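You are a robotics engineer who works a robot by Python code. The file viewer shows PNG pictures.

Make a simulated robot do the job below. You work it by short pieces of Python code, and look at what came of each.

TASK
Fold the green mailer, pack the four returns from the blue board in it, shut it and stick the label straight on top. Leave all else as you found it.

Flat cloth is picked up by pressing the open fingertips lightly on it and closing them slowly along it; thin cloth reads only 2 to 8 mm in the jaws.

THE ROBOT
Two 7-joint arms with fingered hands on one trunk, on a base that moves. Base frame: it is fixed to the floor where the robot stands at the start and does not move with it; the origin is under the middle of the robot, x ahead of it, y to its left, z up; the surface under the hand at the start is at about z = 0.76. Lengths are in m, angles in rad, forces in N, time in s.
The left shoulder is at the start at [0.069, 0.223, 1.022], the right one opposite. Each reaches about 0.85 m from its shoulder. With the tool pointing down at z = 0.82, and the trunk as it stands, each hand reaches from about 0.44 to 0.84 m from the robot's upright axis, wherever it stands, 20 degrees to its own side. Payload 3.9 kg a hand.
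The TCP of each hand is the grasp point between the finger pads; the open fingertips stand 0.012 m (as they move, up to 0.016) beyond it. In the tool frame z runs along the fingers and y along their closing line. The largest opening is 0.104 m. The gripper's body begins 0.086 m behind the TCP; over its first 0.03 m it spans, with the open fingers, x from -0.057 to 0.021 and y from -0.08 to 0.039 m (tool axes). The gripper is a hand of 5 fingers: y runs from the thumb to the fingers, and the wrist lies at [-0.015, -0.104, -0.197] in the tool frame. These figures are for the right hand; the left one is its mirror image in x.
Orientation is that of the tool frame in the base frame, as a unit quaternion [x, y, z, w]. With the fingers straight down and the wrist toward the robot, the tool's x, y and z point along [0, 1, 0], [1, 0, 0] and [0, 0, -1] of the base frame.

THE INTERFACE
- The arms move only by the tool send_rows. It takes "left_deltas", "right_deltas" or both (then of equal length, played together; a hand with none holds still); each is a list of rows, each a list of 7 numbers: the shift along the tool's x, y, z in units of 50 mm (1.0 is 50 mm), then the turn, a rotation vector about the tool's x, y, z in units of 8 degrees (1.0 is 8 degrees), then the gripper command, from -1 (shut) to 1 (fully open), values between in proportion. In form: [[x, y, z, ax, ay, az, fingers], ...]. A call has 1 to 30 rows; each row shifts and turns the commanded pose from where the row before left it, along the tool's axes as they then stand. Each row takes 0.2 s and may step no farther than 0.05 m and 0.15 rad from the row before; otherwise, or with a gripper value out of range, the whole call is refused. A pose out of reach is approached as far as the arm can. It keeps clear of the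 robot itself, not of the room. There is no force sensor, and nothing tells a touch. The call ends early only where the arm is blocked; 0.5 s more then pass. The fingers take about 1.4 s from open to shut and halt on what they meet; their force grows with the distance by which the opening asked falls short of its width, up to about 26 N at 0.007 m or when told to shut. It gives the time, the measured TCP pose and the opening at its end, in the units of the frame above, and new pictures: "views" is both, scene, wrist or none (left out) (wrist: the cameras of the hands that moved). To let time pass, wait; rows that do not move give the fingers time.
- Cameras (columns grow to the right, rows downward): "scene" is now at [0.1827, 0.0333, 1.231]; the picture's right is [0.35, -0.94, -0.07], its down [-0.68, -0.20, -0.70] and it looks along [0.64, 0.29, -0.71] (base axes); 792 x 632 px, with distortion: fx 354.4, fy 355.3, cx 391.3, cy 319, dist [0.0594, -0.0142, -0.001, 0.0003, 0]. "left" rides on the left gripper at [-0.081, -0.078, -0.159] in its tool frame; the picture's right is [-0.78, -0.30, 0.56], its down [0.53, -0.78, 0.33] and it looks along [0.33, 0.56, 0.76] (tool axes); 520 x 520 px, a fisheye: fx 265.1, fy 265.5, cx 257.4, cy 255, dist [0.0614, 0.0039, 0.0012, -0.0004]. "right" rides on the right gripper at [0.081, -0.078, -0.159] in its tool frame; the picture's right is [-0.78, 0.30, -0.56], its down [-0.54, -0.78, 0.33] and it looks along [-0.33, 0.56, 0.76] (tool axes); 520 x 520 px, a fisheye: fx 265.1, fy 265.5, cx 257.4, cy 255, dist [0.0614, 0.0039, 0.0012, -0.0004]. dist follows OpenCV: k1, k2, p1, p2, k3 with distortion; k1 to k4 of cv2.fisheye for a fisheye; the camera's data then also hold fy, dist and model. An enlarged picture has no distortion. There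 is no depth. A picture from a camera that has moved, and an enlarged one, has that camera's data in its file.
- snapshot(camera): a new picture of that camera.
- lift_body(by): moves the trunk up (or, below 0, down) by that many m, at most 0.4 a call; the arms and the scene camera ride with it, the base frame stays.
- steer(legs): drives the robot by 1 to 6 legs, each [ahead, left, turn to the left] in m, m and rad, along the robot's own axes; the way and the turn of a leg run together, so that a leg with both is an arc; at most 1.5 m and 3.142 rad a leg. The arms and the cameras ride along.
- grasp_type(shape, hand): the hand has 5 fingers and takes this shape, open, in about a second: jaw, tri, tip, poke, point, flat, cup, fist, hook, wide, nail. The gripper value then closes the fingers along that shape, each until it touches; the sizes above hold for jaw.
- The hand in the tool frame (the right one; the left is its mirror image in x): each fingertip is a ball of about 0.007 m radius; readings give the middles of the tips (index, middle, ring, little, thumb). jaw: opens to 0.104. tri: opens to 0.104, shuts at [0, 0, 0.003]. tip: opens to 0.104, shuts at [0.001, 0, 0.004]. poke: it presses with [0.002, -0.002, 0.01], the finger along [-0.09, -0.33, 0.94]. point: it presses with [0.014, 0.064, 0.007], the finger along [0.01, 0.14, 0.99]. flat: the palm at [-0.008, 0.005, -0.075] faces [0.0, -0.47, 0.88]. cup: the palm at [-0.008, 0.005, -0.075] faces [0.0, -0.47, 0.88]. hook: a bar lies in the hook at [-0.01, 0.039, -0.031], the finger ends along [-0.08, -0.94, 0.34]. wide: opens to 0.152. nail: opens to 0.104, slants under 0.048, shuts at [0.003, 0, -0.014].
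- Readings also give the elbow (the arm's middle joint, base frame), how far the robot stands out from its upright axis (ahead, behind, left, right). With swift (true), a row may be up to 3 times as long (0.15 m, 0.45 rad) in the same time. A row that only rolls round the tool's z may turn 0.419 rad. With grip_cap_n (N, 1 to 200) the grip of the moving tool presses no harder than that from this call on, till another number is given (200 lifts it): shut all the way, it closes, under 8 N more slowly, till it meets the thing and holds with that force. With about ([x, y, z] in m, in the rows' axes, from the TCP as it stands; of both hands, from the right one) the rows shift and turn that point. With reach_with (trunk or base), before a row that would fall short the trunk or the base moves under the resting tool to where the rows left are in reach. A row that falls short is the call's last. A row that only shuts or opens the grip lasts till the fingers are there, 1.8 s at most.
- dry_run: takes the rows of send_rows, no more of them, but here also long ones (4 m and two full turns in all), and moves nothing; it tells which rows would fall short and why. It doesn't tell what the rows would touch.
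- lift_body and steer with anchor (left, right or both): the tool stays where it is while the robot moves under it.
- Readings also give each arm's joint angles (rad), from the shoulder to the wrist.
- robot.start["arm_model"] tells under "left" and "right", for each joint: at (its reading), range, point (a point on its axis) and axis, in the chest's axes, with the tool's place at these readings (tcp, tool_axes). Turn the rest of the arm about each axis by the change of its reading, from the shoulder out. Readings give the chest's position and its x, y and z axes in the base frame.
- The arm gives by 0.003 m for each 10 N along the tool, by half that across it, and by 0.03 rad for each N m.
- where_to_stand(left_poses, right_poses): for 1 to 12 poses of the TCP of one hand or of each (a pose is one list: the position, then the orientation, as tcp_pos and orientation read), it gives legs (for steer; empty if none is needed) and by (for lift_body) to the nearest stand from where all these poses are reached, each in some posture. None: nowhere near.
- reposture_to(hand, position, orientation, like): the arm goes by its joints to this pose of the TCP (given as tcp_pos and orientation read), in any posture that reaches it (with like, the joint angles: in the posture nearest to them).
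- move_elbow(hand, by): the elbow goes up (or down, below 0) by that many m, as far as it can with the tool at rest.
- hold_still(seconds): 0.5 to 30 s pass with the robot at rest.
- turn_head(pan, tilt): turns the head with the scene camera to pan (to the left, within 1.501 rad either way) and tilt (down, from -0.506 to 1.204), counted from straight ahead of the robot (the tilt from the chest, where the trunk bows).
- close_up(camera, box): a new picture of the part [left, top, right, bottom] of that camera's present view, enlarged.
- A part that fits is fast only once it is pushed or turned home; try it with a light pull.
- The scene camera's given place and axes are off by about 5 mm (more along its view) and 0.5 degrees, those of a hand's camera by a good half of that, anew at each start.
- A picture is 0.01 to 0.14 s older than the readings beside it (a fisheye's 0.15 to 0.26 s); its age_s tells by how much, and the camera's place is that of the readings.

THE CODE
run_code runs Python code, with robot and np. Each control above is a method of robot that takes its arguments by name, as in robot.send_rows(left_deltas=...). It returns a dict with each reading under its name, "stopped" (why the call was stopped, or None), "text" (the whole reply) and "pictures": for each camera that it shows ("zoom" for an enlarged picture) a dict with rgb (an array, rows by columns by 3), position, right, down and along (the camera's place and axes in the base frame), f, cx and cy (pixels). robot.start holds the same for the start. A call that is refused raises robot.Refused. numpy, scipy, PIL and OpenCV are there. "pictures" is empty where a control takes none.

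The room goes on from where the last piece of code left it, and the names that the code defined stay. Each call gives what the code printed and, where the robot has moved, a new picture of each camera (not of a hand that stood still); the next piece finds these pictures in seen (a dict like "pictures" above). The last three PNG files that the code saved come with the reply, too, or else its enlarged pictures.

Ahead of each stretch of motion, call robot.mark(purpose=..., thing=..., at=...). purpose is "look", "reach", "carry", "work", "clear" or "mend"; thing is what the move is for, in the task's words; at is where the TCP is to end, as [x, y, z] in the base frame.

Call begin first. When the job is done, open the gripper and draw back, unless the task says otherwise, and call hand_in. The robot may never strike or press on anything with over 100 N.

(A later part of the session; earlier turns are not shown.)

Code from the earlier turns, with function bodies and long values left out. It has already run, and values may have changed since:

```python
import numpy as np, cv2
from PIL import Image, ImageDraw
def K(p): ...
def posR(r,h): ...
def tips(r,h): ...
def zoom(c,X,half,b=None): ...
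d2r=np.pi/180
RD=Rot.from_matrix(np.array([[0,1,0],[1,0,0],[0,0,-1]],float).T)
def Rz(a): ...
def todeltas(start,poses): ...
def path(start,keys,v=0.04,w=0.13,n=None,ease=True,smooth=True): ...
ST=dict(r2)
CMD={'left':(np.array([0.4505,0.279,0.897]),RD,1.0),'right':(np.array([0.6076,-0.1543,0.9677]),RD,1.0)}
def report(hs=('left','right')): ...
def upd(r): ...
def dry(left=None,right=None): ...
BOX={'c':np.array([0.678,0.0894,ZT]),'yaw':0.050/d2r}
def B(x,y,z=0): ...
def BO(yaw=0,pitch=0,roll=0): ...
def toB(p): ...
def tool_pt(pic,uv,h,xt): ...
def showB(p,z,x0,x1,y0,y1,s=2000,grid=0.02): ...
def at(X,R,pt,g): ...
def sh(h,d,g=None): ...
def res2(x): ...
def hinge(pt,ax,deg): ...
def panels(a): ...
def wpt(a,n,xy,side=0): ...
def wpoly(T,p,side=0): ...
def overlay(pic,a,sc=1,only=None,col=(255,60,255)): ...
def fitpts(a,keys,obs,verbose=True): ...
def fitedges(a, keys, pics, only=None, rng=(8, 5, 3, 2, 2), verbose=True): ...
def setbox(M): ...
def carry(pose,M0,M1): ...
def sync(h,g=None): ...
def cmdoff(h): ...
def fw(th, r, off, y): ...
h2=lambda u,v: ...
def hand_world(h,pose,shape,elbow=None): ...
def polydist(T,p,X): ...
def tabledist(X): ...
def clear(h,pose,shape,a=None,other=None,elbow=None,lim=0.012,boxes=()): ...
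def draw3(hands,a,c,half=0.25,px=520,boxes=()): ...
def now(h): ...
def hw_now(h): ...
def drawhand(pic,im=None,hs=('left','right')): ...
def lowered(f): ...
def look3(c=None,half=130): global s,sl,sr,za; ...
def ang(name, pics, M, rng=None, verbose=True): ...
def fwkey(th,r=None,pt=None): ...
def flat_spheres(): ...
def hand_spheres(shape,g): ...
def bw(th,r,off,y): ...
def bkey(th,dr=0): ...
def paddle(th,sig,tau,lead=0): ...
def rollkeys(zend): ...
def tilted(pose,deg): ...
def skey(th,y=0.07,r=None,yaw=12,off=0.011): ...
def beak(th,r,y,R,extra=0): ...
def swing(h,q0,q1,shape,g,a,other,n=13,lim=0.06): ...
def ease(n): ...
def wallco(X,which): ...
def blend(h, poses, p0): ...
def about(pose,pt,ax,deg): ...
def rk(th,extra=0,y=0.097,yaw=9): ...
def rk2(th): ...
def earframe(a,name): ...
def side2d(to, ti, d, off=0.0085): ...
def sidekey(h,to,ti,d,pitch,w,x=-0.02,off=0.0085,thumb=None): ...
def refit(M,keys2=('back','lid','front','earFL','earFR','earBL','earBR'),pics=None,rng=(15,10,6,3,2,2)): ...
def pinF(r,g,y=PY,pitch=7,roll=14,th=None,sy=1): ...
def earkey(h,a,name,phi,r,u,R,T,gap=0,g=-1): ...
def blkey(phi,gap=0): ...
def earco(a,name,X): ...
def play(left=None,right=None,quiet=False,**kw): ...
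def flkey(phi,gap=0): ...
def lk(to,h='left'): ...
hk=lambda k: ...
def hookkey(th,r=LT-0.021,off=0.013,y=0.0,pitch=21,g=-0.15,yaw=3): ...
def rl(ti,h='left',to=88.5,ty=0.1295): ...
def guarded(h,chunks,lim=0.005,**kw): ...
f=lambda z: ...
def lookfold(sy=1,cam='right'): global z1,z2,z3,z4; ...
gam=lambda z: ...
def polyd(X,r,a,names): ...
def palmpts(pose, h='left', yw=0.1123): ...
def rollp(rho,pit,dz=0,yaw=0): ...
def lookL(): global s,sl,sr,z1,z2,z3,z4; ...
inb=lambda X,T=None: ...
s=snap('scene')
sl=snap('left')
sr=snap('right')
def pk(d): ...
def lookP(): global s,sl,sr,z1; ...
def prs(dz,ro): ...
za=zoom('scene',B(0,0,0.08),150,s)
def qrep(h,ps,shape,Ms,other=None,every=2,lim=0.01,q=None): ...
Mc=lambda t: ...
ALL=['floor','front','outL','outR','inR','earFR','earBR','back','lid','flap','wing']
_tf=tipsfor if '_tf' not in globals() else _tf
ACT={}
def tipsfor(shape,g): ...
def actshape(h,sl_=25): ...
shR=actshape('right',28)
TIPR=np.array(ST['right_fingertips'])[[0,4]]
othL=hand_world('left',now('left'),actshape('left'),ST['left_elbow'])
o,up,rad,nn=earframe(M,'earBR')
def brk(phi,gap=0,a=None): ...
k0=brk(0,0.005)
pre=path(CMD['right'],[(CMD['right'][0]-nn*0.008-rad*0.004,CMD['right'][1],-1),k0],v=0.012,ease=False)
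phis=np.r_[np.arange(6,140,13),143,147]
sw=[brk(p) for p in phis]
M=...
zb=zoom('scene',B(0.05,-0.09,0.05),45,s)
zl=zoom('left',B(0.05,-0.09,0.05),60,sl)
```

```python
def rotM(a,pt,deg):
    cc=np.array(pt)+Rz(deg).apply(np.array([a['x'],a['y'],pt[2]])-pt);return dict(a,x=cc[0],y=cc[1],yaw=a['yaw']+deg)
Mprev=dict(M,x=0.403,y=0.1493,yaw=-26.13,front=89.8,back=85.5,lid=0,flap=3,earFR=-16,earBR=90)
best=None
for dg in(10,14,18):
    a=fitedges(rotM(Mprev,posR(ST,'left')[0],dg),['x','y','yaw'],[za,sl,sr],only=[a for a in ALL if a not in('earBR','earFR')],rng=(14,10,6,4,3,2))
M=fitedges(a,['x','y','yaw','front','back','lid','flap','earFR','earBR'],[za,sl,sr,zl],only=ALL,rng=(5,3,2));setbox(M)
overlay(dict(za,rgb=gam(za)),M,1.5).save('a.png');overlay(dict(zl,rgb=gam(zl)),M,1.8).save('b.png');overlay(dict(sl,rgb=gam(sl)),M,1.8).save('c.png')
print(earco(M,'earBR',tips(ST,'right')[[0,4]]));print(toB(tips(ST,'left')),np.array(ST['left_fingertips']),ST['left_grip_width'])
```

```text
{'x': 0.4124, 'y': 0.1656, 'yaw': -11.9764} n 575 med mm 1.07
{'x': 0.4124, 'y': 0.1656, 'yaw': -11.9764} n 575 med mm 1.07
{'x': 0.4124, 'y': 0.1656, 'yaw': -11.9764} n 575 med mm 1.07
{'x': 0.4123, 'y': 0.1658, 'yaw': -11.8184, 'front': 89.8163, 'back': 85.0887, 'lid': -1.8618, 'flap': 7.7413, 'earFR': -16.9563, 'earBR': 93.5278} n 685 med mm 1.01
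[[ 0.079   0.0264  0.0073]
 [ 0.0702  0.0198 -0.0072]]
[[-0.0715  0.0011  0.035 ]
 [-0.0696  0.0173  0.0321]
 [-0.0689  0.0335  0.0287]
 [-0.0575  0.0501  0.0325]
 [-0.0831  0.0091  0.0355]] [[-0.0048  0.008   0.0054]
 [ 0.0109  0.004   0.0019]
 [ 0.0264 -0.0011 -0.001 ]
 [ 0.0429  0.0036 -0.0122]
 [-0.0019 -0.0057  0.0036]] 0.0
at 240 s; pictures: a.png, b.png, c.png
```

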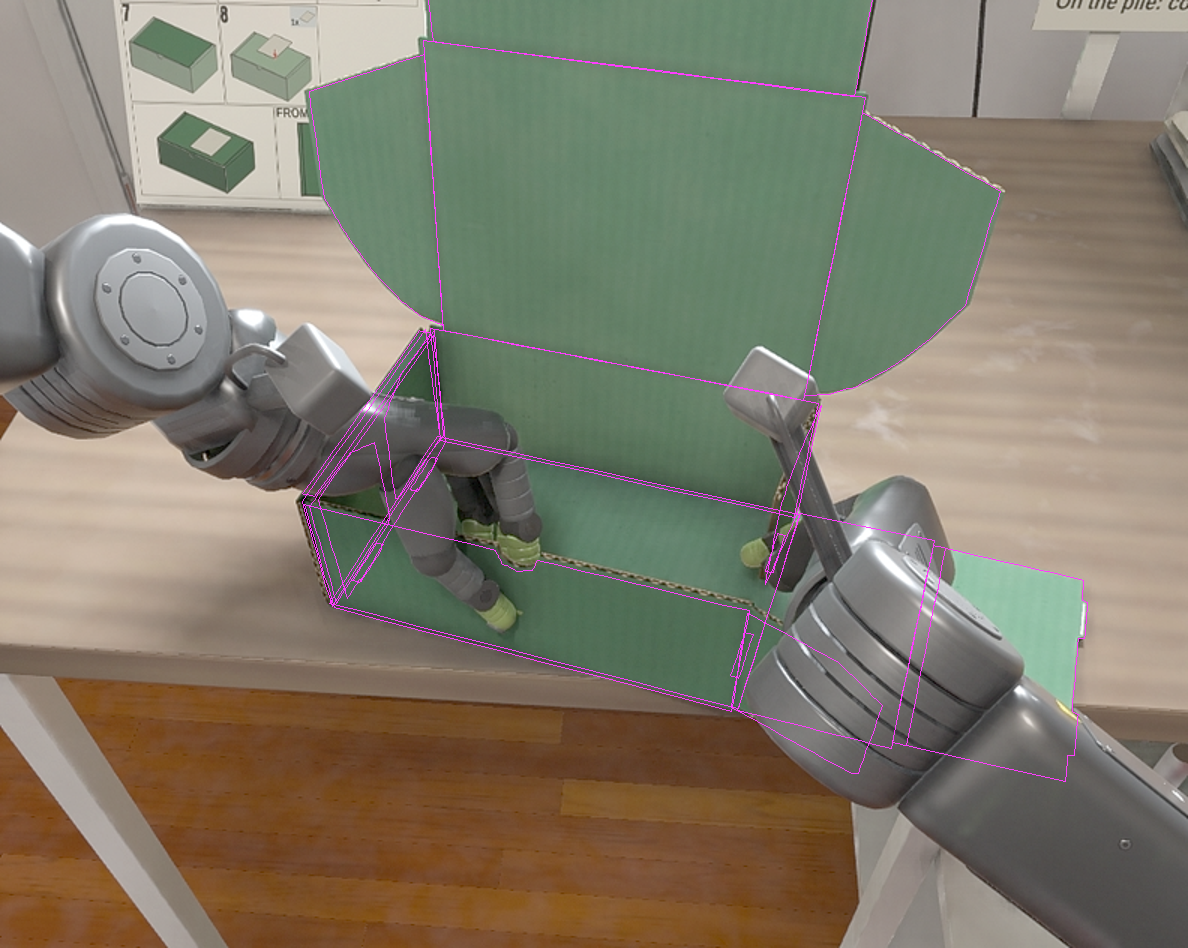

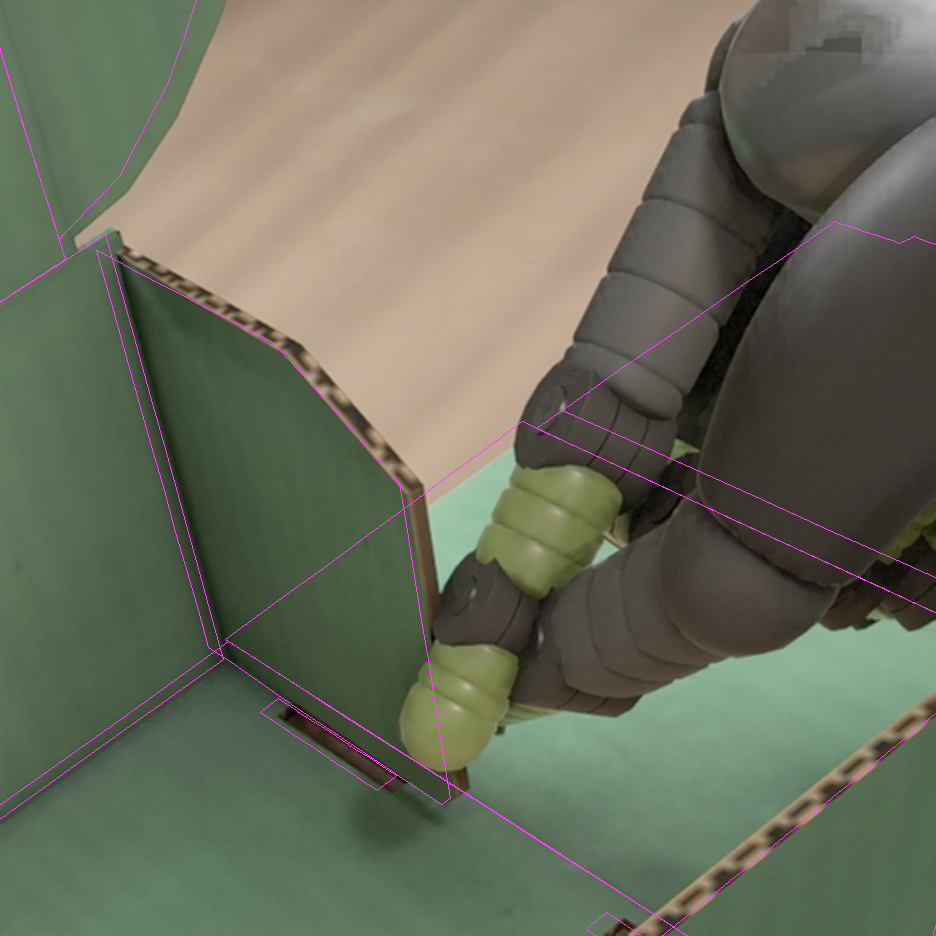

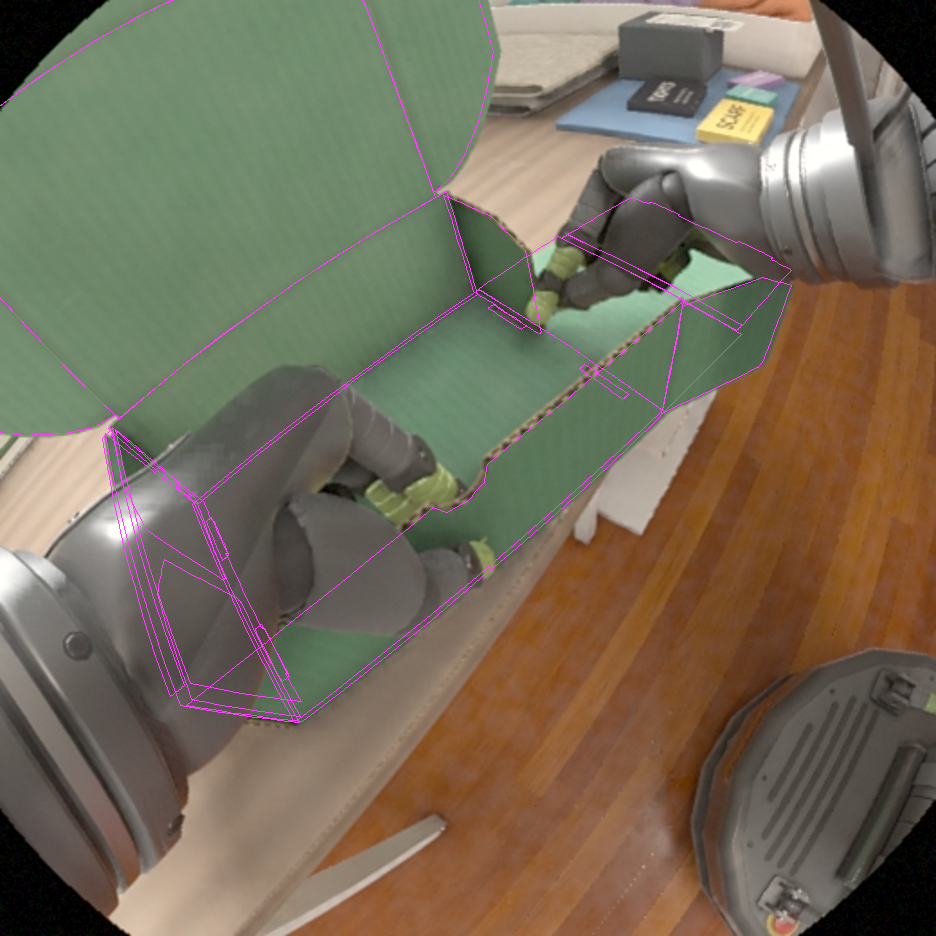

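```python
GT=0.003/0.052-1
TIPO=np.array([[0.0,0.0085,0.003],[0.0008,-0.0085,0.003]])
othL=hand_world('left',now('left'),actshape('left'),ST['left_elbow'])
shR=actshape('right',28)
def brk(phi,gap=0,a=None):
    I=lambda ys:np.interp(phi,[45,100,150],ys)
    return earkey('right',a or M,'earBR',phi,I([0.054,0.055,0.060]),0.027,BO(I([2,-14,-33]),I([3,3,0]),I([50,48,45])),TIPO,gap=gap,g=GT)
o,up,rad,nn=earframe(M,'earBR');c=CMD['right']
def arc(pose,deg,yw,g): 
    p=about(pose,o,up,deg);return (p[0],Rz(yw)*pose[1],g)
sg=1 if np.cross(up,rad)@nn<0 else -1
back=[arc(c,sg*20,10,-1),arc(c,sg*42,22,-1),arc(c,sg*54,30,GT),brk(45,0.003)]
pre=path(c,back,v=0.02,w=0.12)
phis=np.r_[np.arange(56,140,13),142]
sw=[brk(p) for p in phis]
Ms=[dict(M,earBR=57)]*len(pre)+[dict(M,earBR=max(p,57)) for p in phis]
qR=qrep('right',pre+sw,'tip',Ms,other=othL,every=1,lim=0.008)
for p in pre: print(earco(dict(M,earBR=57),'earBR',p[0]+p[1].apply(np.array(ST['right_fingertips'])[[0,4]] if p[2]<-0.99 else TIPO)).round(3).tolist())
t=dry(right=pre+sw)
```

```text
0 [0.398 0.045 0.792] [ 1.    0.38 -0.95  1.87  0.03 -1.46  2.05] e0 earBR:i2 -9,i1 -8
1 [0.398 0.03  0.792] [ 0.99  0.47 -0.93  1.9   0.14 -1.33  1.97] e0 earBR:i3 -8,i2 -8
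2 [0.4   0.016 0.791] [ 0.99  0.56 -0.91  1.89  0.26 -1.2   1.88] e0 earBR:i3 -7
3 [0.406 0.004 0.791] [ 1.01  0.63 -0.9   1.86  0.4  -1.05  1.76] e0 earBR:t3 -7
4 [ 0.411 -0.006  0.79 ] [ 1.04  0.68 -0.91  1.8   0.57 -0.92  1.61] e0 earBR:t3 4
5 [ 0.422 -0.009  0.791] [ 1.07  0.71 -0.93  1.71  0.73 -0.77  1.45] e0 
6 [ 0.43  -0.01   0.793] [ 1.09  0.71 -0.94  1.66  0.84 -0.69  1.35] e0 
7 [0.42  0.001 0.794] [ 1.05  0.68 -0.91  1.73  0.68 -0.78  1.49] e0 earBR:t3 0
8 [0.413 0.013 0.795] [ 1.01  0.64 -0.89  1.79  0.53 -0.88  1.61] e0 earBR:t3 -1
9 [0.41  0.027 0.796] [ 1.    0.58 -0.89  1.83  0.41 -0.99  1.71] e0 earBR:t3 -1
10 [0.409 0.041 0.796] [ 0.99  0.52 -0.89  1.83  0.3  -1.08  1.78] e0 earBR:t3 -1,i3 3
11 [0.412 0.055 0.796] [ 1.    0.44 -0.91  1.82  0.21 -1.18  1.84] e0 earBR:t3 -1,i3 1
12 [0.416 0.067 0.796] [ 1.02  0.37 -0.92  1.79  0.14 -1.28  1.9 ] e0 earBR:i3 -0,t3 1
13 [0.423 0.078 0.795] [ 1.04  0.3  -0.93  1.74  0.08 -1.36  1.95] e0 earBR:i3 -0,t3 3,i2 4
14 [0.428 0.083 0.795] [ 1.06  0.26 -0.95  1.7   0.05 -1.4   1.99] e0 earBR:i3 -0,i2 3,t3 5
[[0.064, 0.027, 0.043], [0.064, 0.021, 0.026]]
[[0.071, 0.027, 0.029], [0.069, 0.021, 0.012]]
[[0.074, 0.027, 0.015], [0.071, 0.021, -0.002]]
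[[0.075, 0.027, 0.001], [0.07, 0.021, -0.015]]
[[0.058, 0.022, -0.025], [0.071, 0.021, -0.013]]
[[0.05, 0.025, -0.031], [0.063, 0.023, -0.02]]
[[0.042, 0.028, -0.033], [0.056, 0.026, -0.024]]
every row is in reach
right fingertips at the last pose, as now bent (base frame): [[0.421, 0.093, 0.8], [0.394, 0.049, 0.83], [0.382, 0.038, 0.823], [0.372, 0.03, 0.818], [0.426, 0.076, 0.793]]
at 240 s; pictures: scene
```

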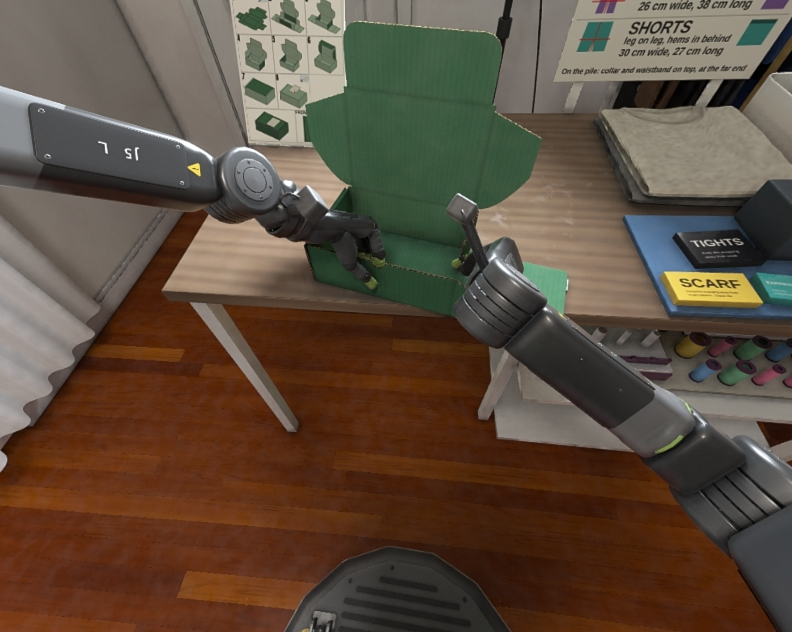

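```python
robot.mark(purpose='mend',thing='back right ear of the mailer',at=[float(v) for v in pre[-1][0]])
kd=sh('left',[0,0,-0.009]);kLup=CMD['left']
play(left=path(CMD['left'],[kd],n=len(pre)),right=pre)
print(np.array(ST['right_fingertips'])[[0,4]])
look3(B(0,0,0.08),160)
zl=zoom('left',B(0.05,-0.12,0.05),60,sl)
M=fitedges(dict(M,earBR=57),['x','y','yaw','front','back','lid','flap','earFR','earBR'],[za,sl,sr,zl],only=ALL,rng=(8,5,3,2));setbox(M)
overlay(dict(za,rgb=gam(za)),M,1.5).save('a.png');overlay(dict(zl,rgb=gam(zl)),M,1.8,only=['earBR','back']).save('b.png')
print(earco(M,'earBR',tips(ST,'right')[[0,4]]),toB(tips(ST,'left')))
```

```text
left pos [0.3431 0.1912 0.7969] err mm [3.3 1.1 7.2] rot err deg [-0.5 -0.6  0.4] w 0.0 jaw q [2.258, 0.602, -2.464, 1.672, -0.483, 0.295, 2.887] elbow [0.1052, 0.4915, 1.1376]
right pos [ 0.4294 -0.0105  0.7913] err mm [-0.5 -0.7 -1.9] rot err deg [-0.1 -0.  -0. ] w 0.0027 tip q [1.089, 0.716, -0.946, 1.663, 0.834, -0.693, 1.351] elbow [0.056, -0.3384, 0.8651]
clock 241.5
[[ 0.0043 -0.0071 -0.0016]
 [-0.0073  0.0031 -0.0017]]
{'x': 0.4188, 'y': 0.1703, 'yaw': -7.8965, 'front': 89.3771, 'back': 84.36, 'lid': -2.3677, 'flap': 42.3063, 'earFR': -16.447, 'earBR': 34.4531} n 671 med mm 0.82
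[[ 0.0789  0.028   0.008 ]
 [ 0.0797  0.0205 -0.0055]] [[-0.0734 -0.0011  0.0355]
 [-0.07    0.0161  0.0304]
 [-0.069   0.0348  0.0283]
 [-0.0563  0.0491  0.0313]
 [-0.0847  0.0089  0.0356]]
at 241 s; pictures: scene, right, left, a.png, b.png
```

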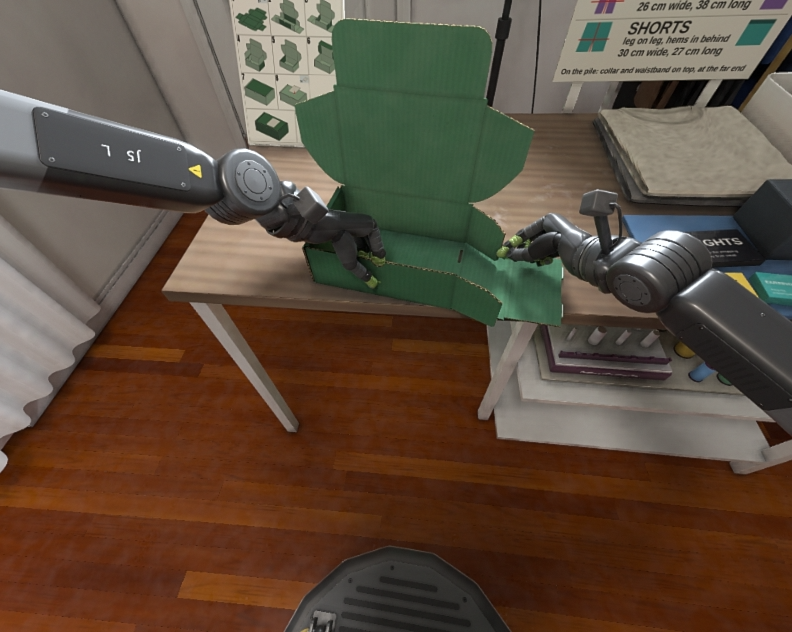

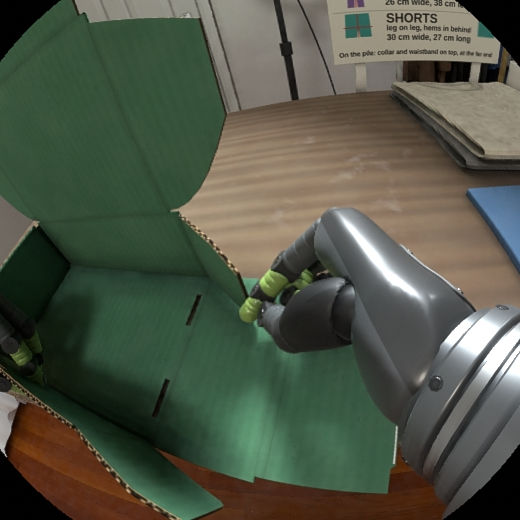

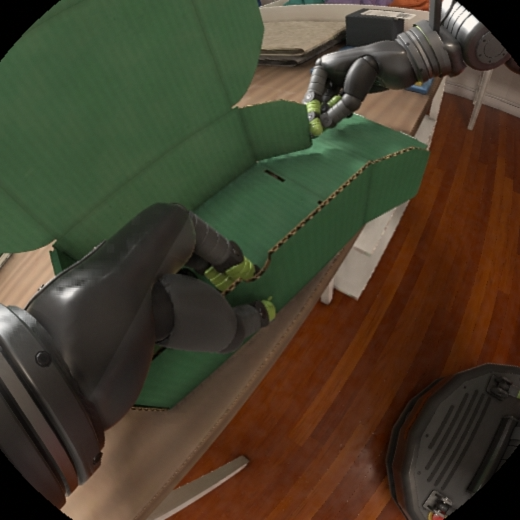

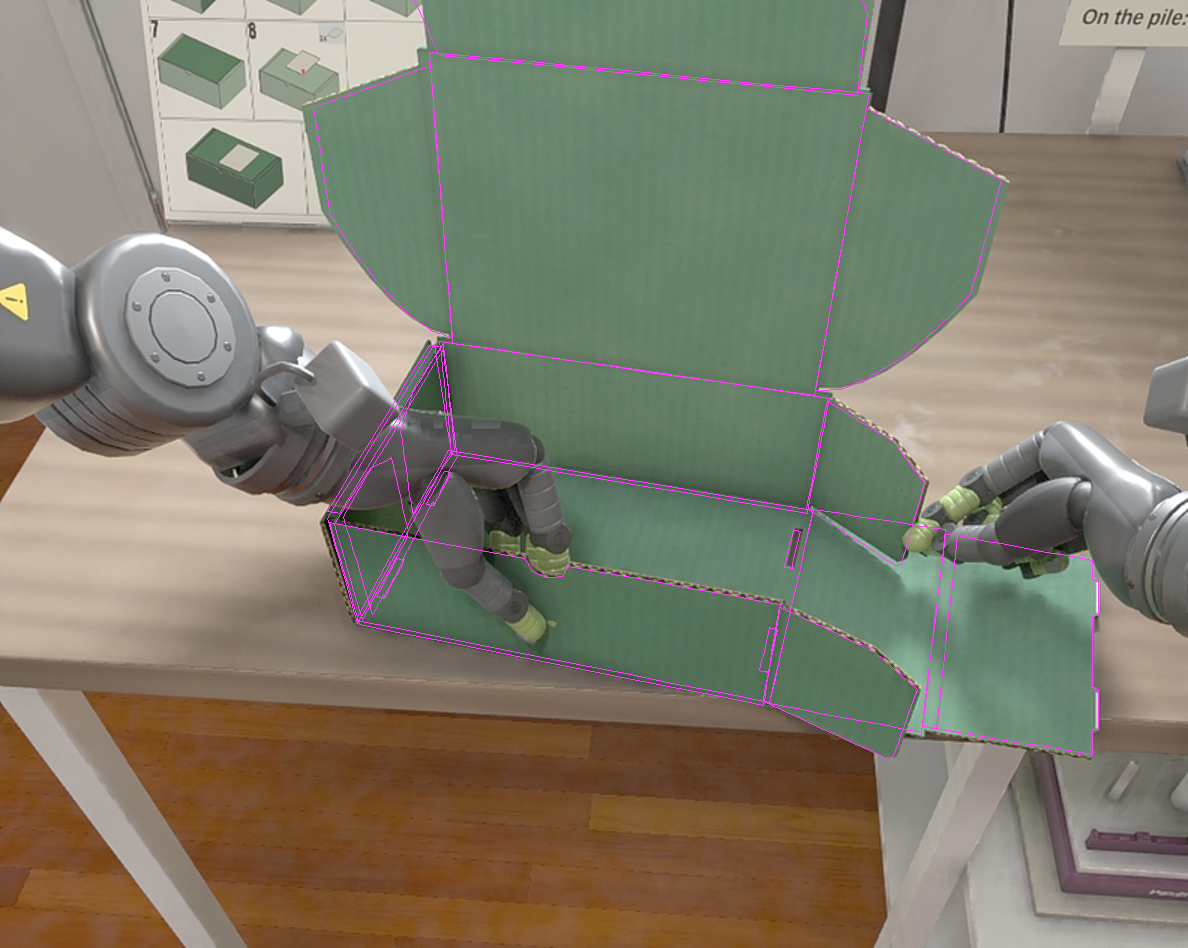

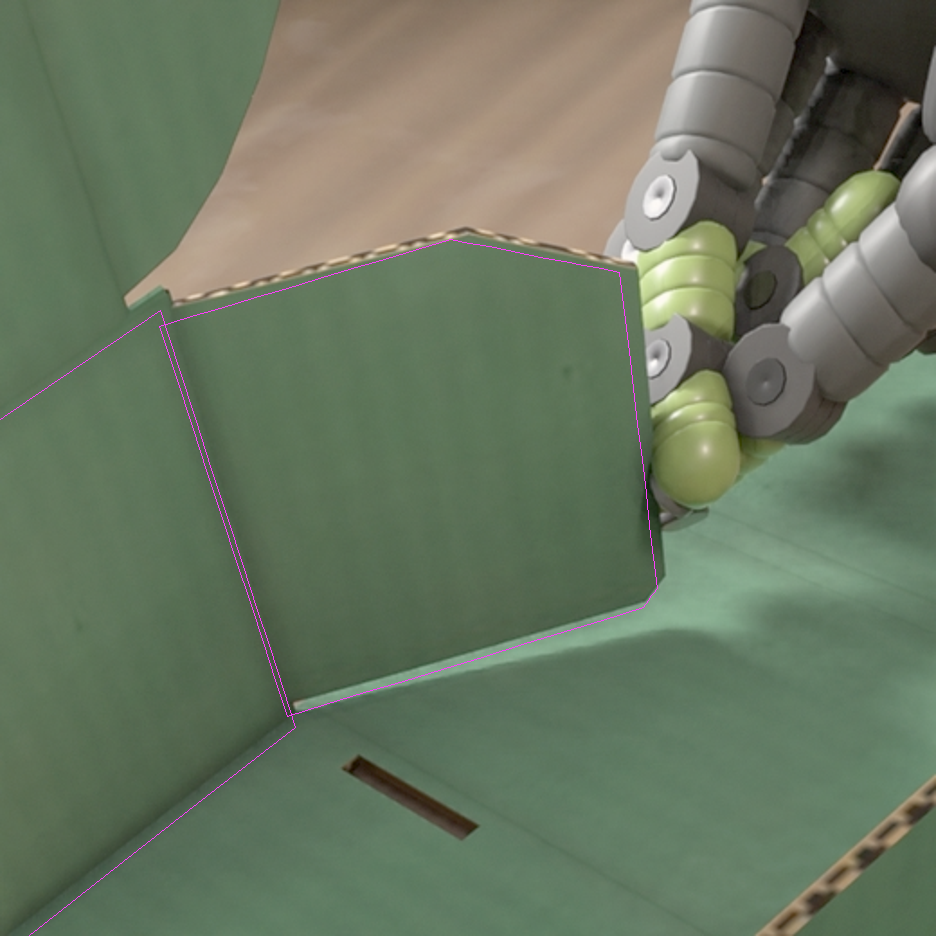

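```python
M=fitedges(dict(M,flap=3),['x','y','yaw','front','back','lid','earFR','earBR'],[za,sl,sr,zl],only=[a for a in ALL if a!='flap'],rng=(4,3,2));setbox(M)
shR=actshape('right',28);TIPR=np.array(ST['right_fingertips'])[[0,4]]
othL=hand_world('left',now('left'),actshape('left'),ST['left_elbow'])
print((Rz(-BOX['yaw'])*CMD['right'][1]*RD.inv()).as_euler('ZXY',degrees=True))
def brk(phi,gap=0,a=None):
    I=lambda ys:np.interp(phi,[30,100,150],ys)
    return earkey('right',a or M,'earBR',phi,I([0.052,0.054,0.056]),0.027,BO(I([2,-14,-33]),I([3,3,0]),I([50,48,45])),TIPR,gap=gap,g=GT)
o,up,rad,nn=earframe(M,'earBR');c=CMD['right']
pre=path(c,[(c[0]-nn*0.014+rad*0.004,c[1],GT),(c[0]-nn*0.028-rad*0.004,c[1],GT),brk(27,0.002)],v=0.013)
phis=np.r_[np.arange(37,130,11.5),135]
sw=[brk(p) for p in phis]
Ms=[dict(M,earBR=32)]*len(pre)+[dict(M,earBR=p) for p in phis]
qR=qrep('right',pre+sw,shR,Ms,other=othL,every=1,lim=0.008)
for p,a in zip(pre+sw,Ms): print(a['earBR'],earco(a,'earBR',p[0]+p[1].apply(TIPR)).round(3).tolist())
t=dry(right=pre+sw)
```

```text
{'x': 0.4188, 'y': 0.1704, 'yaw': -7.8936, 'front': 89.3677, 'back': 84.198, 'lid': -2.2507, 'earFR': -16.5003, 'earBR': 34.5862} n 657 med mm 0.83
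[-1.9248 50.     -3.    ]
0 [ 0.432 -0.016  0.793] [ 1.1   0.72 -0.95  1.64  0.86 -0.68  1.33] e0 earBR:i3 2,t3 4,i2 5
1 [ 0.439 -0.023  0.792] [ 1.11  0.72 -0.96  1.61  0.9  -0.66  1.29] e0 earBR:i3 3
2 [ 0.451 -0.026  0.791] [ 1.13  0.7  -0.96  1.55  0.94 -0.65  1.24] e0 earBR:i3 7
3 [ 0.459 -0.023  0.79 ] [ 1.16  0.68 -0.98  1.49  1.01 -0.63  1.16] e0 
4 [ 0.466 -0.012  0.79 ] [ 1.18  0.65 -0.99  1.44  1.07 -0.63  1.09] e0 
5 [ 0.468 -0.005  0.79 ] [ 1.19  0.63 -1.    1.42  1.09 -0.63  1.06] e0 earBR:i3 6
6 [ 0.458 -0.     0.791] [ 1.16  0.63 -0.98  1.49  0.97 -0.66  1.19] e0 earBR:i3 -0
7 [0.449 0.006 0.792] [ 1.12  0.63 -0.95  1.57  0.82 -0.71  1.32] e0 earBR:i3 0
8 [0.441 0.014 0.793] [ 1.09  0.61 -0.93  1.63  0.69 -0.78  1.44] e0 earBR:i3 0
9 [0.435 0.023 0.794] [ 1.07  0.58 -0.91  1.68  0.58 -0.85  1.54] e0 earBR:i3 -0
10 [0.431 0.034 0.795] [ 1.05  0.55 -0.9   1.71  0.48 -0.92  1.62] e0 earBR:i3 0
11 [0.429 0.045 0.795] [ 1.04  0.5  -0.9   1.73  0.4  -0.99  1.68] e0 earBR:i3 -0
12 [0.43  0.057 0.795] [ 1.04  0.45 -0.91  1.73  0.31 -1.07  1.75] e0 earBR:i3 -0
13 [0.433 0.069 0.795] [ 1.05  0.38 -0.92  1.71  0.24 -1.15  1.81] e0 earBR:i3 0,i2 5,t3 6
14 [0.439 0.079 0.794] [ 1.07  0.32 -0.93  1.67  0.17 -1.22  1.86] e0 earBR:i3 -0,i2 3,t3 4
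15 [0.443 0.084 0.794] [ 1.09  0.3  -0.95  1.64  0.15 -1.25  1.91] e0 earBR:i3 -0,i2 2,t3 3
32 [[0.081, 0.03, 0.006], [0.082, 0.022, -0.008]]
32 [[0.082, 0.03, -0.004], [0.083, 0.022, -0.018]]
32 [[0.076, 0.03, -0.015], [0.078, 0.022, -0.028]]
32 [[0.069, 0.03, -0.02], [0.07, 0.023, -0.033]]
32 [[0.057, 0.031, -0.018], [0.058, 0.023, -0.031]]
32 [[0.05, 0.031, -0.015], [0.051, 0.023, -0.028]]
37.0 [[0.052, 0.031, -0.008], [0.052, 0.023, -0.022]]
48.5 [[0.054, 0.031, -0.008], [0.051, 0.023, -0.022]]
60.0 [[0.055, 0.031, -0.009], [0.051, 0.023, -0.021]]
71.5 [[0.056, 0.031, -0.009], [0.05, 0.023, -0.021]]
83.0 [[0.058, 0.031, -0.008], [0.049, 0.023, -0.019]]
94.5 [[0.059, 0.031, -0.008], [0.049, 0.023, -0.018]]
106.0 [[0.06, 0.031, -0.008], [0.049, 0.023, -0.017]]
117.5 [[0.061, 0.031, -0.009], [0.049, 0.023, -0.015]]
129.0 [[0.061, 0.031, -0.008], [0.049, 0.023, -0.014]]
135.0 [[0.062, 0.031, -0.008], [0.049, 0.023, -0.013]]
every row is in reach
right fingertips at the last pose, as now bent (base frame): [[0.438, 0.089, 0.798], [0.416, 0.054, 0.82], [0.403, 0.041, 0.815], [0.394, 0.032, 0.81], [0.442, 0.077, 0.79]]
at 241 s; pictures: scene
```

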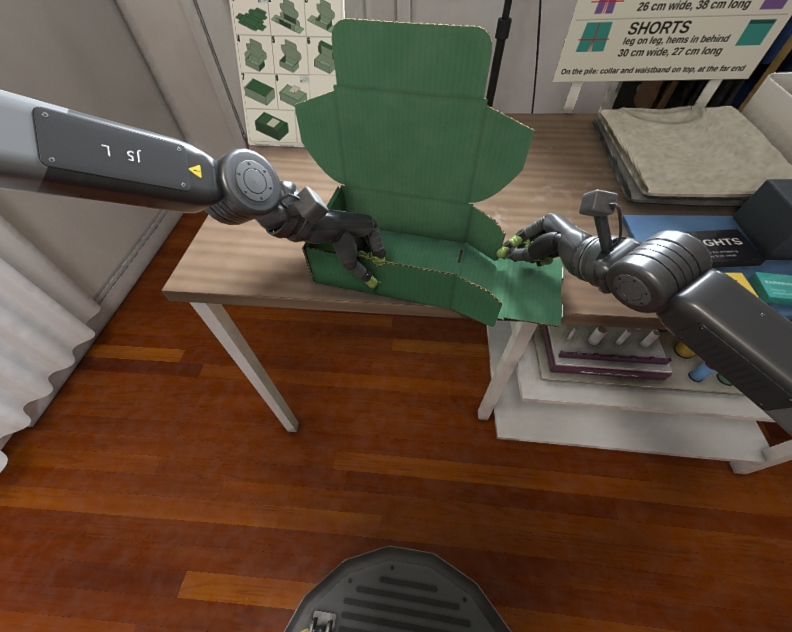

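```python
def brk(phi,gap=0,a=None):
    I=lambda ys:np.interp(phi,[30,100,150],ys)
    return earkey('right',a or M,'earBR',phi,I([0.051,0.050,0.052]),0.027,BO(I([2,-14,-33]),I([3,3,0]),I([50,48,45])),TIPR,gap=gap,g=GT)
pre=path(c,[(c[0]-nn*0.014+rad*0.004,c[1],GT),(c[0]-nn*0.027-rad*0.004,c[1],GT),brk(29,0.002)],v=0.014)
sw=[brk(p) for p in np.arange(40,107,11)]
robot.mark(purpose='work',thing='back right ear of the mailer',at=[float(v) for v in brk(150)[0]])
play(left=path(CMD['left'],[sh('left',[0,0,-0.002])],n=4),right=pre+sw)
print(np.array(ST['right_fingertips'])[[0,4]])
def lookE(name,phi,fit=('x','y','yaw','front','back')):
    global M,zl
    look3(B(0,0,0.08),160);sx=1 if name[3]=='B' else -1
    zl=zoom('left',B(0.04*sx,-0.10,0.045),65,sl)
    M=fitedges(dict(M,**{name:phi}),list(fit),[za,sl,sr],only=[a for a in ALL if a not in('flap',name)],rng=(12,8,5,3,2));setbox(M)
    T=tips(ST,'right')[[0,4]];e=earco(dict(M,**{name:0}),name,T);ph=np.degrees(np.arctan2(e[:,2],e[:,0]))%360;rr=np.hypot(e[:,0],e[:,2])
    est=(ph+np.degrees(np.arcsin(0.008/rr))).max();M[name]=est;print('tips r',rr,'angle by tips',est)
    overlay(dict(za,rgb=gam(za)),M,1.5).save('a.png');overlay(dict(zl,rgb=gam(zl)),M,1.8,only=[name,'back','front']).save('b.png')
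lookE('earBR',106)
```

```text
left pos [0.3408 0.192  0.7944] err mm [1.  1.9 6.7] rot err deg [-0.6 -0.6  0. ] w 0.0 jaw q [2.251, 0.604, -2.459, 1.67, -0.483, 0.298, 2.88] elbow [0.1042, 0.4868, 1.1355]
right pos [0.4338 0.0555 0.7946] err mm [ 0.3 -0.1 -0.1] rot err deg [-0.   0.4  0.2] w 0.0037 tip q [1.065, 0.463, -0.93, 1.717, 0.335, -1.051, 1.758] elbow [0.0828, -0.2658, 0.838]
clock 245.0
[[ 0.0013  0.0077  0.005 ]
 [-0.0004 -0.0097  0.0028]]
{'x': 0.4184, 'y': 0.1751, 'yaw': -4.746, 'front': 90.8721, 'back': 84.8702} n 637 med mm 1.07
tips r [0.0449 0.0621] angle by tips 99.51143334863869
at 245 s; pictures: scene, right, a.png, b.png
```

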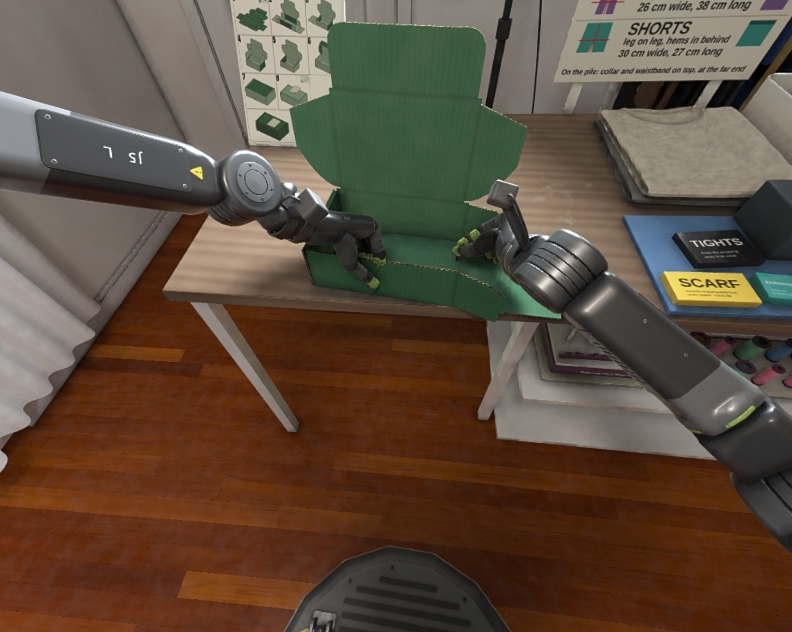

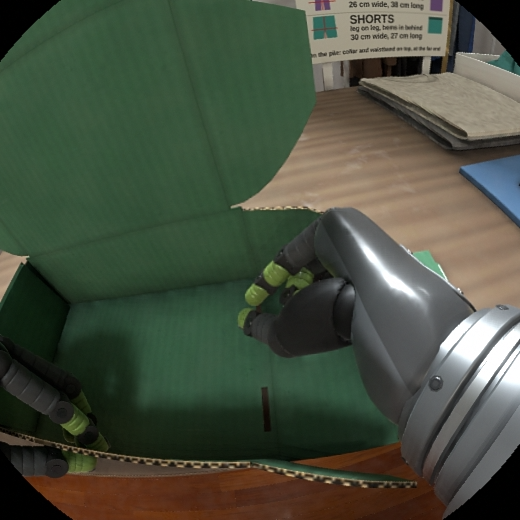

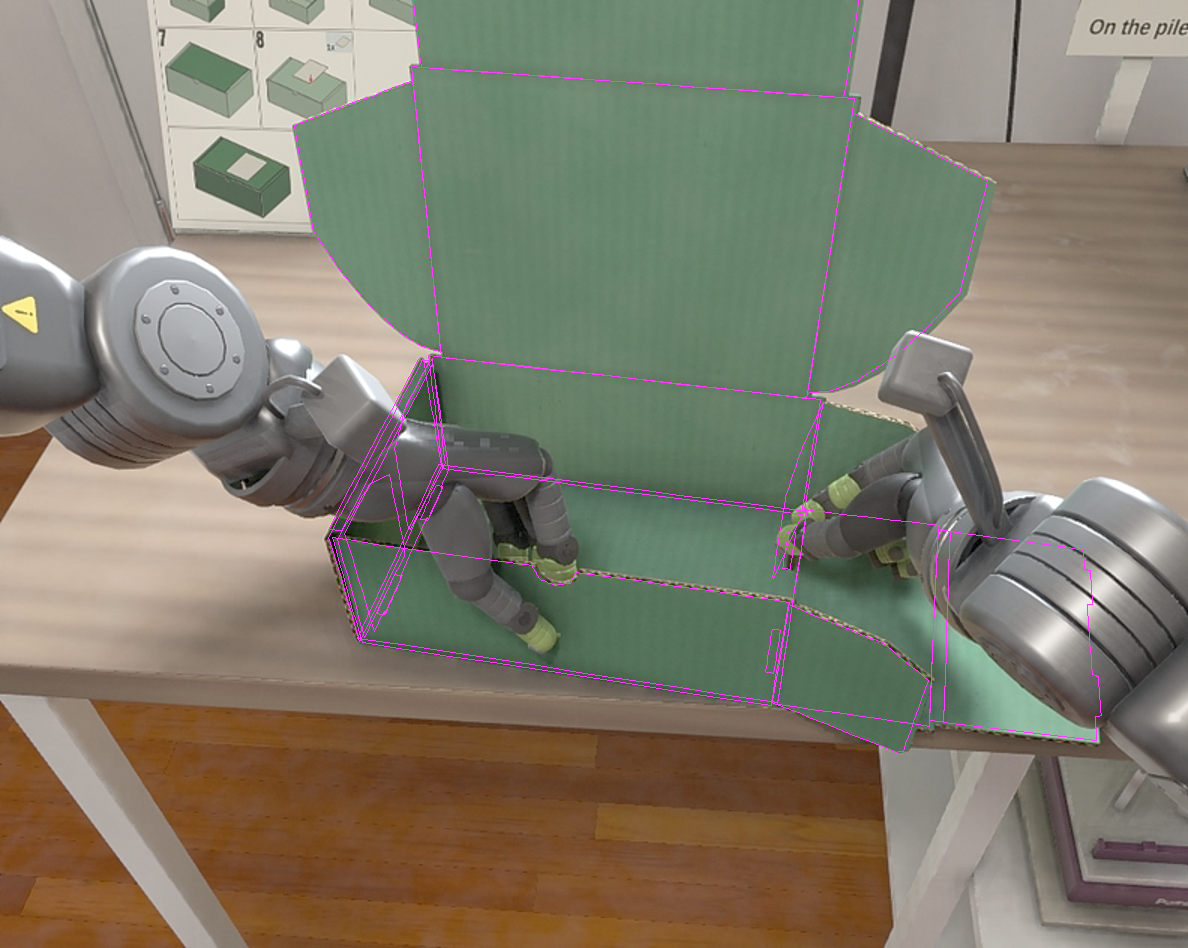

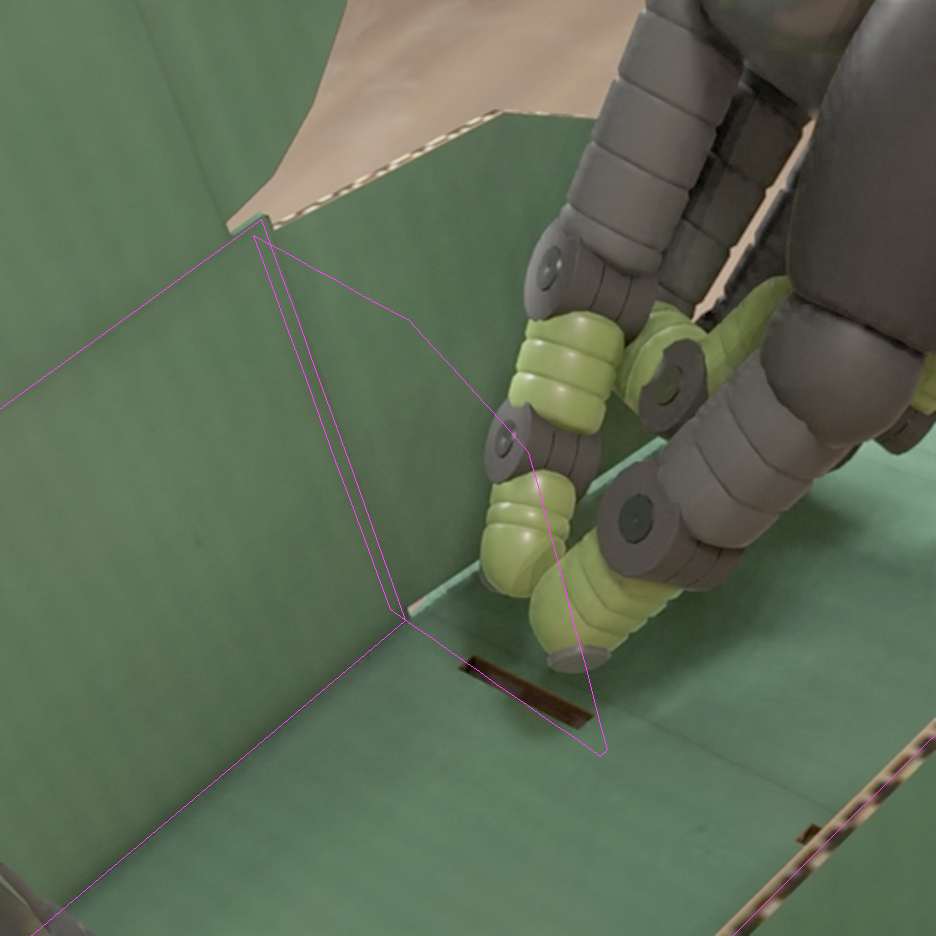

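```python
M=fitedges(dict(M,earBR=0),['earBR'],[za,sl,sr,zl],only=['earBR'],rng=(12,8,5,3,2))
shR=actshape('right',28)
for ph in(M['earBR'],10,20,30): print(ph,clear('right',now('right'),shR,dict(M,earBR=ph),lim=0.02))
report()
print(toB(tips(ST,'left')),np.array(ST['left_fingertips']))
overlay(dict(zl,rgb=gam(zl)),M,1.8,only=['earBR','back']).save('b.png')
Image.fromarray(gam(zoom('right',B(0.06,-0.15,0.05),70,sr))).resize((900,900)).save('a.png')
Image.fromarray(gam(zoom('right',B(-0.076,0.01,0.04),50,sr))).resize((900,900)).save('c.png')
```

```text
{'earBR': 12.1179} n 48 med mm 0.65
12.117863441963026 earBR:m2 15,m1 15,i1 20
10 earBR:m2 17,m1 17
20 earBR:m2 8,m1 8,i1 14
30 earBR:m2 -1,m1 -1,r2 2
left pos [0.3408 0.192  0.7944] err mm [1.  1.9 6.7] rot err deg [-0.6 -0.6  0. ] w 0.0 jaw q [2.251, 0.604, -2.459, 1.67, -0.483, 0.298, 2.88] elbow [0.1042, 0.4868, 1.1355]
right pos [0.4338 0.0555 0.7946] err mm [ 0.3 -0.1 -0.1] rot err deg [-0.   0.4  0.2] w 0.0037 tip q [1.065, 0.463, -0.93, 1.717, 0.335, -1.051, 1.758] elbow [0.0828, -0.2658, 0.838]
[[-0.0737  0.0002  0.032 ]
 [-0.0711  0.0173  0.0284]
 [-0.0684  0.0343  0.0258]
 [-0.0548  0.0479  0.0288]
 [-0.0837  0.0079  0.0339]] [[-0.0052  0.0092  0.005 ]
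 [ 0.0112  0.0035  0.0018]
 [ 0.0272 -0.0021 -0.0023]
 [ 0.0429  0.0036 -0.0122]
 [-0.0041 -0.0032  0.0022]]
at 245 s; pictures: b.png, a.png, c.png
```

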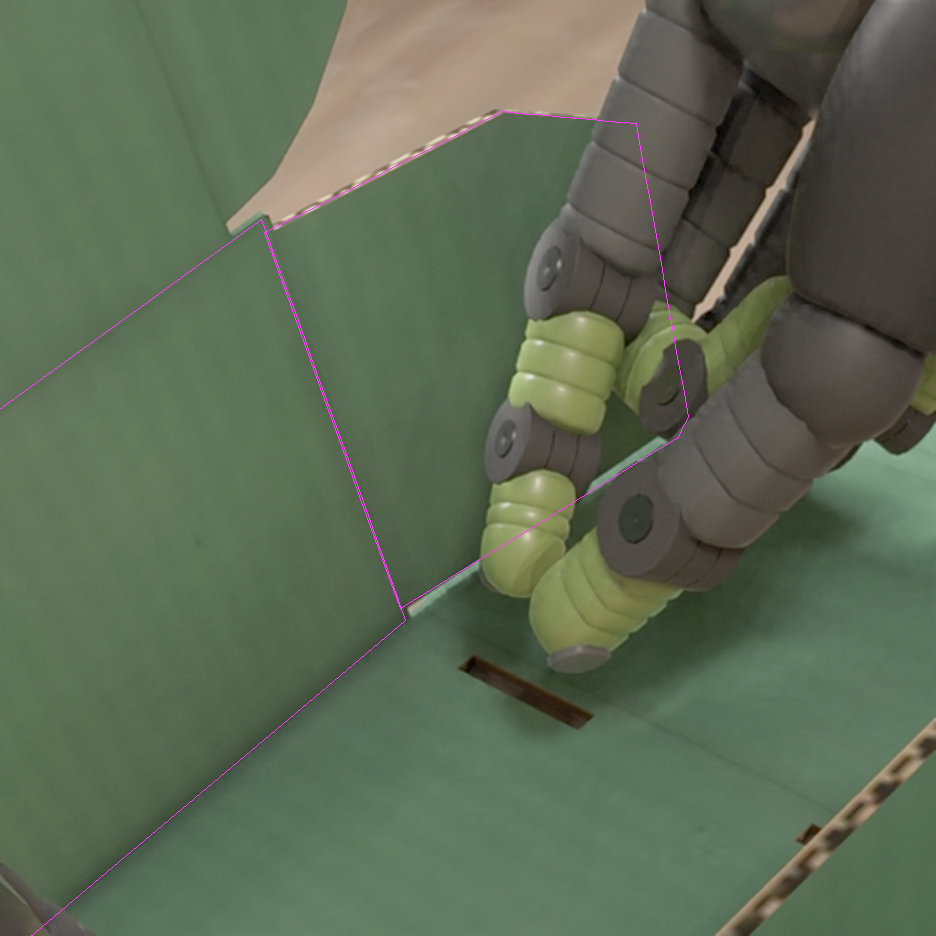

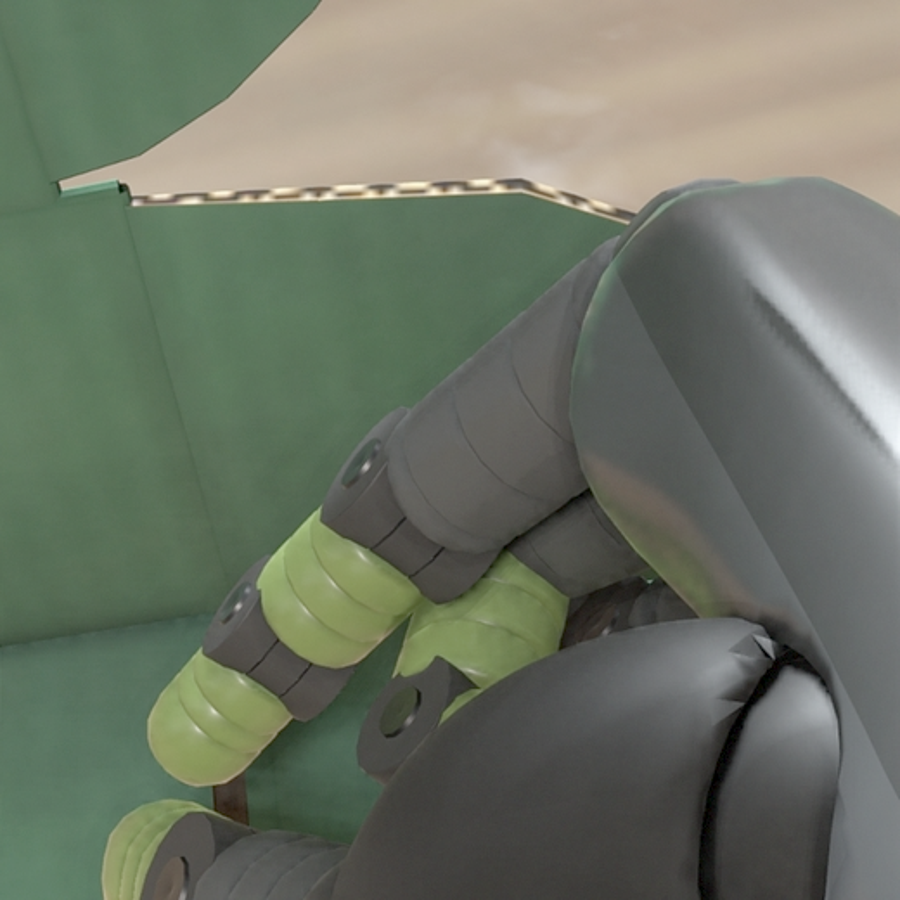

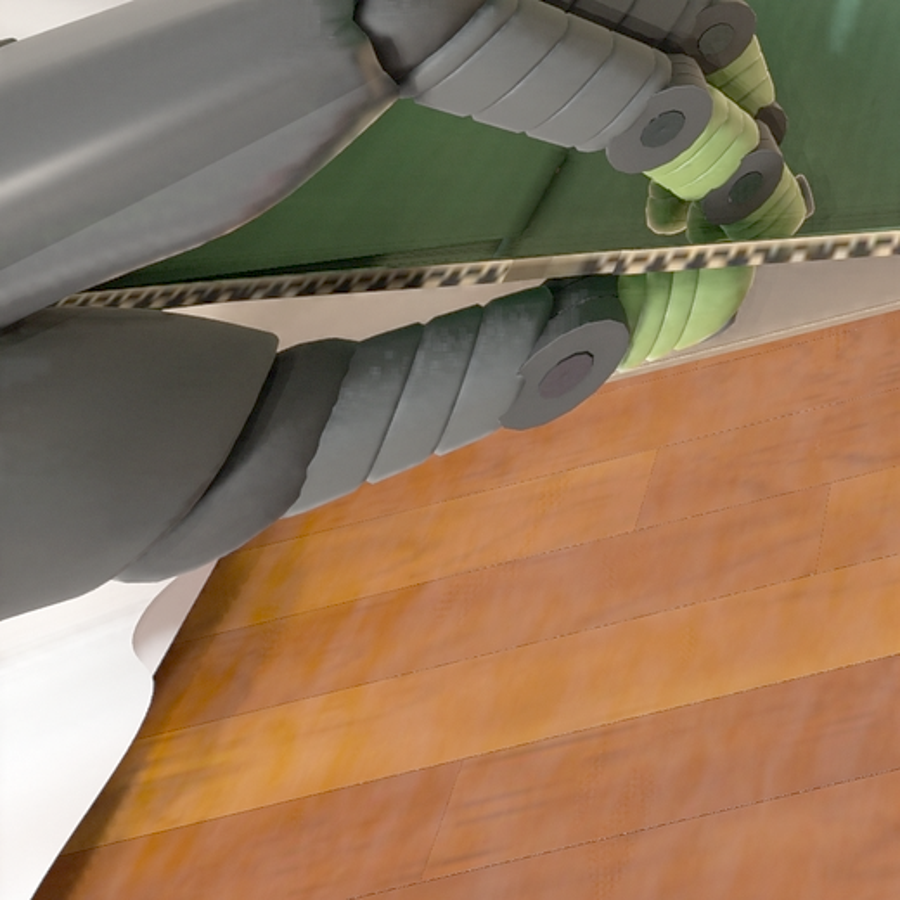

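```python
shL=actshape('left')
pa,Ra=posR(ST,'left')
for dz in(0,0.005,0.010,0.015):
    p=(pa-[0,0,dz],Ra,-1);print(dz,clear('left',p,shL,M,lim=0.012))
X,r,n=hand_world('left',(pa,Ra,-1),shL);P=toB(X)
for nm in('palm','l1','t1','t2'):
    Q=P[n==nm];rr=r[n==nm];d=polydist(*panels(M)['front'],X[n==nm])-rr;d2=polydist(*panels(M)['spL'],X[n==nm])-rr;print(nm,Q[d.argmin()].round(3),d.min().round(4),Q[d2.argmin()].round(3),d2.min().round(4))
# palm plane over the front wall's top edge
for x in(0.0,0.02,0.035,0.045):
    ys=np.linspace(-0.06,0.03,181);Q=toB(pa+Ra.apply(np.c_[np.full(181,x),ys,-0.075+(ys-0.005)*0.47/0.88]));k=np.argmin(abs(Q[:,0]+0.075));print(x,Q[k].round(4),ys[k].round(3))
Image.fromarray(gam(zoom('right',B(-0.06,0.06,0.07),60,sr))).resize((900,900)).save('a.png')
Image.fromarray(gam(zoom('scene',B(-0.06,0.05,0.07),50,s))).resize((1188,948)).save('b.png')
```

```text
0 front:i3 -6,m3 -3,t3 -2
0.005 floor:r3 10 | front:i3 -6,m3 -3,t3 -2
0.01 table:r3 9,m3 11,l3 12 | floor:r3 5,m3 7,l3 8 | front:i3 -6,m3 -3,t3 -2
0.015 table:r3 4,m3 6,l3 7 | floor:r3 -0,m3 2,l3 3 | front:i3 -6,m3 -3,t3 -2
palm [-0.055  0.082  0.122] 0.024 [-0.047  0.077  0.116] 0.0265
l1 [-0.032  0.063  0.081] 0.032 [-0.032  0.071  0.097] 0.0318
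t1 [-0.096  0.049  0.102] 0.0132 [-0.096  0.06   0.123] 0.0496
t2 [-0.089  0.021  0.055] 0.0017 [-0.096  0.042  0.088] 0.0618
0.0 [-0.0749  0.0459  0.1115] -0.012
0.02 [-0.0749  0.0693  0.1088] -0.023
0.035 [-0.0751  0.0871  0.107 ] -0.032
0.045 [-0.0751  0.0988  0.1056] -0.037
at 245 s; pictures: a.png, b.png
```

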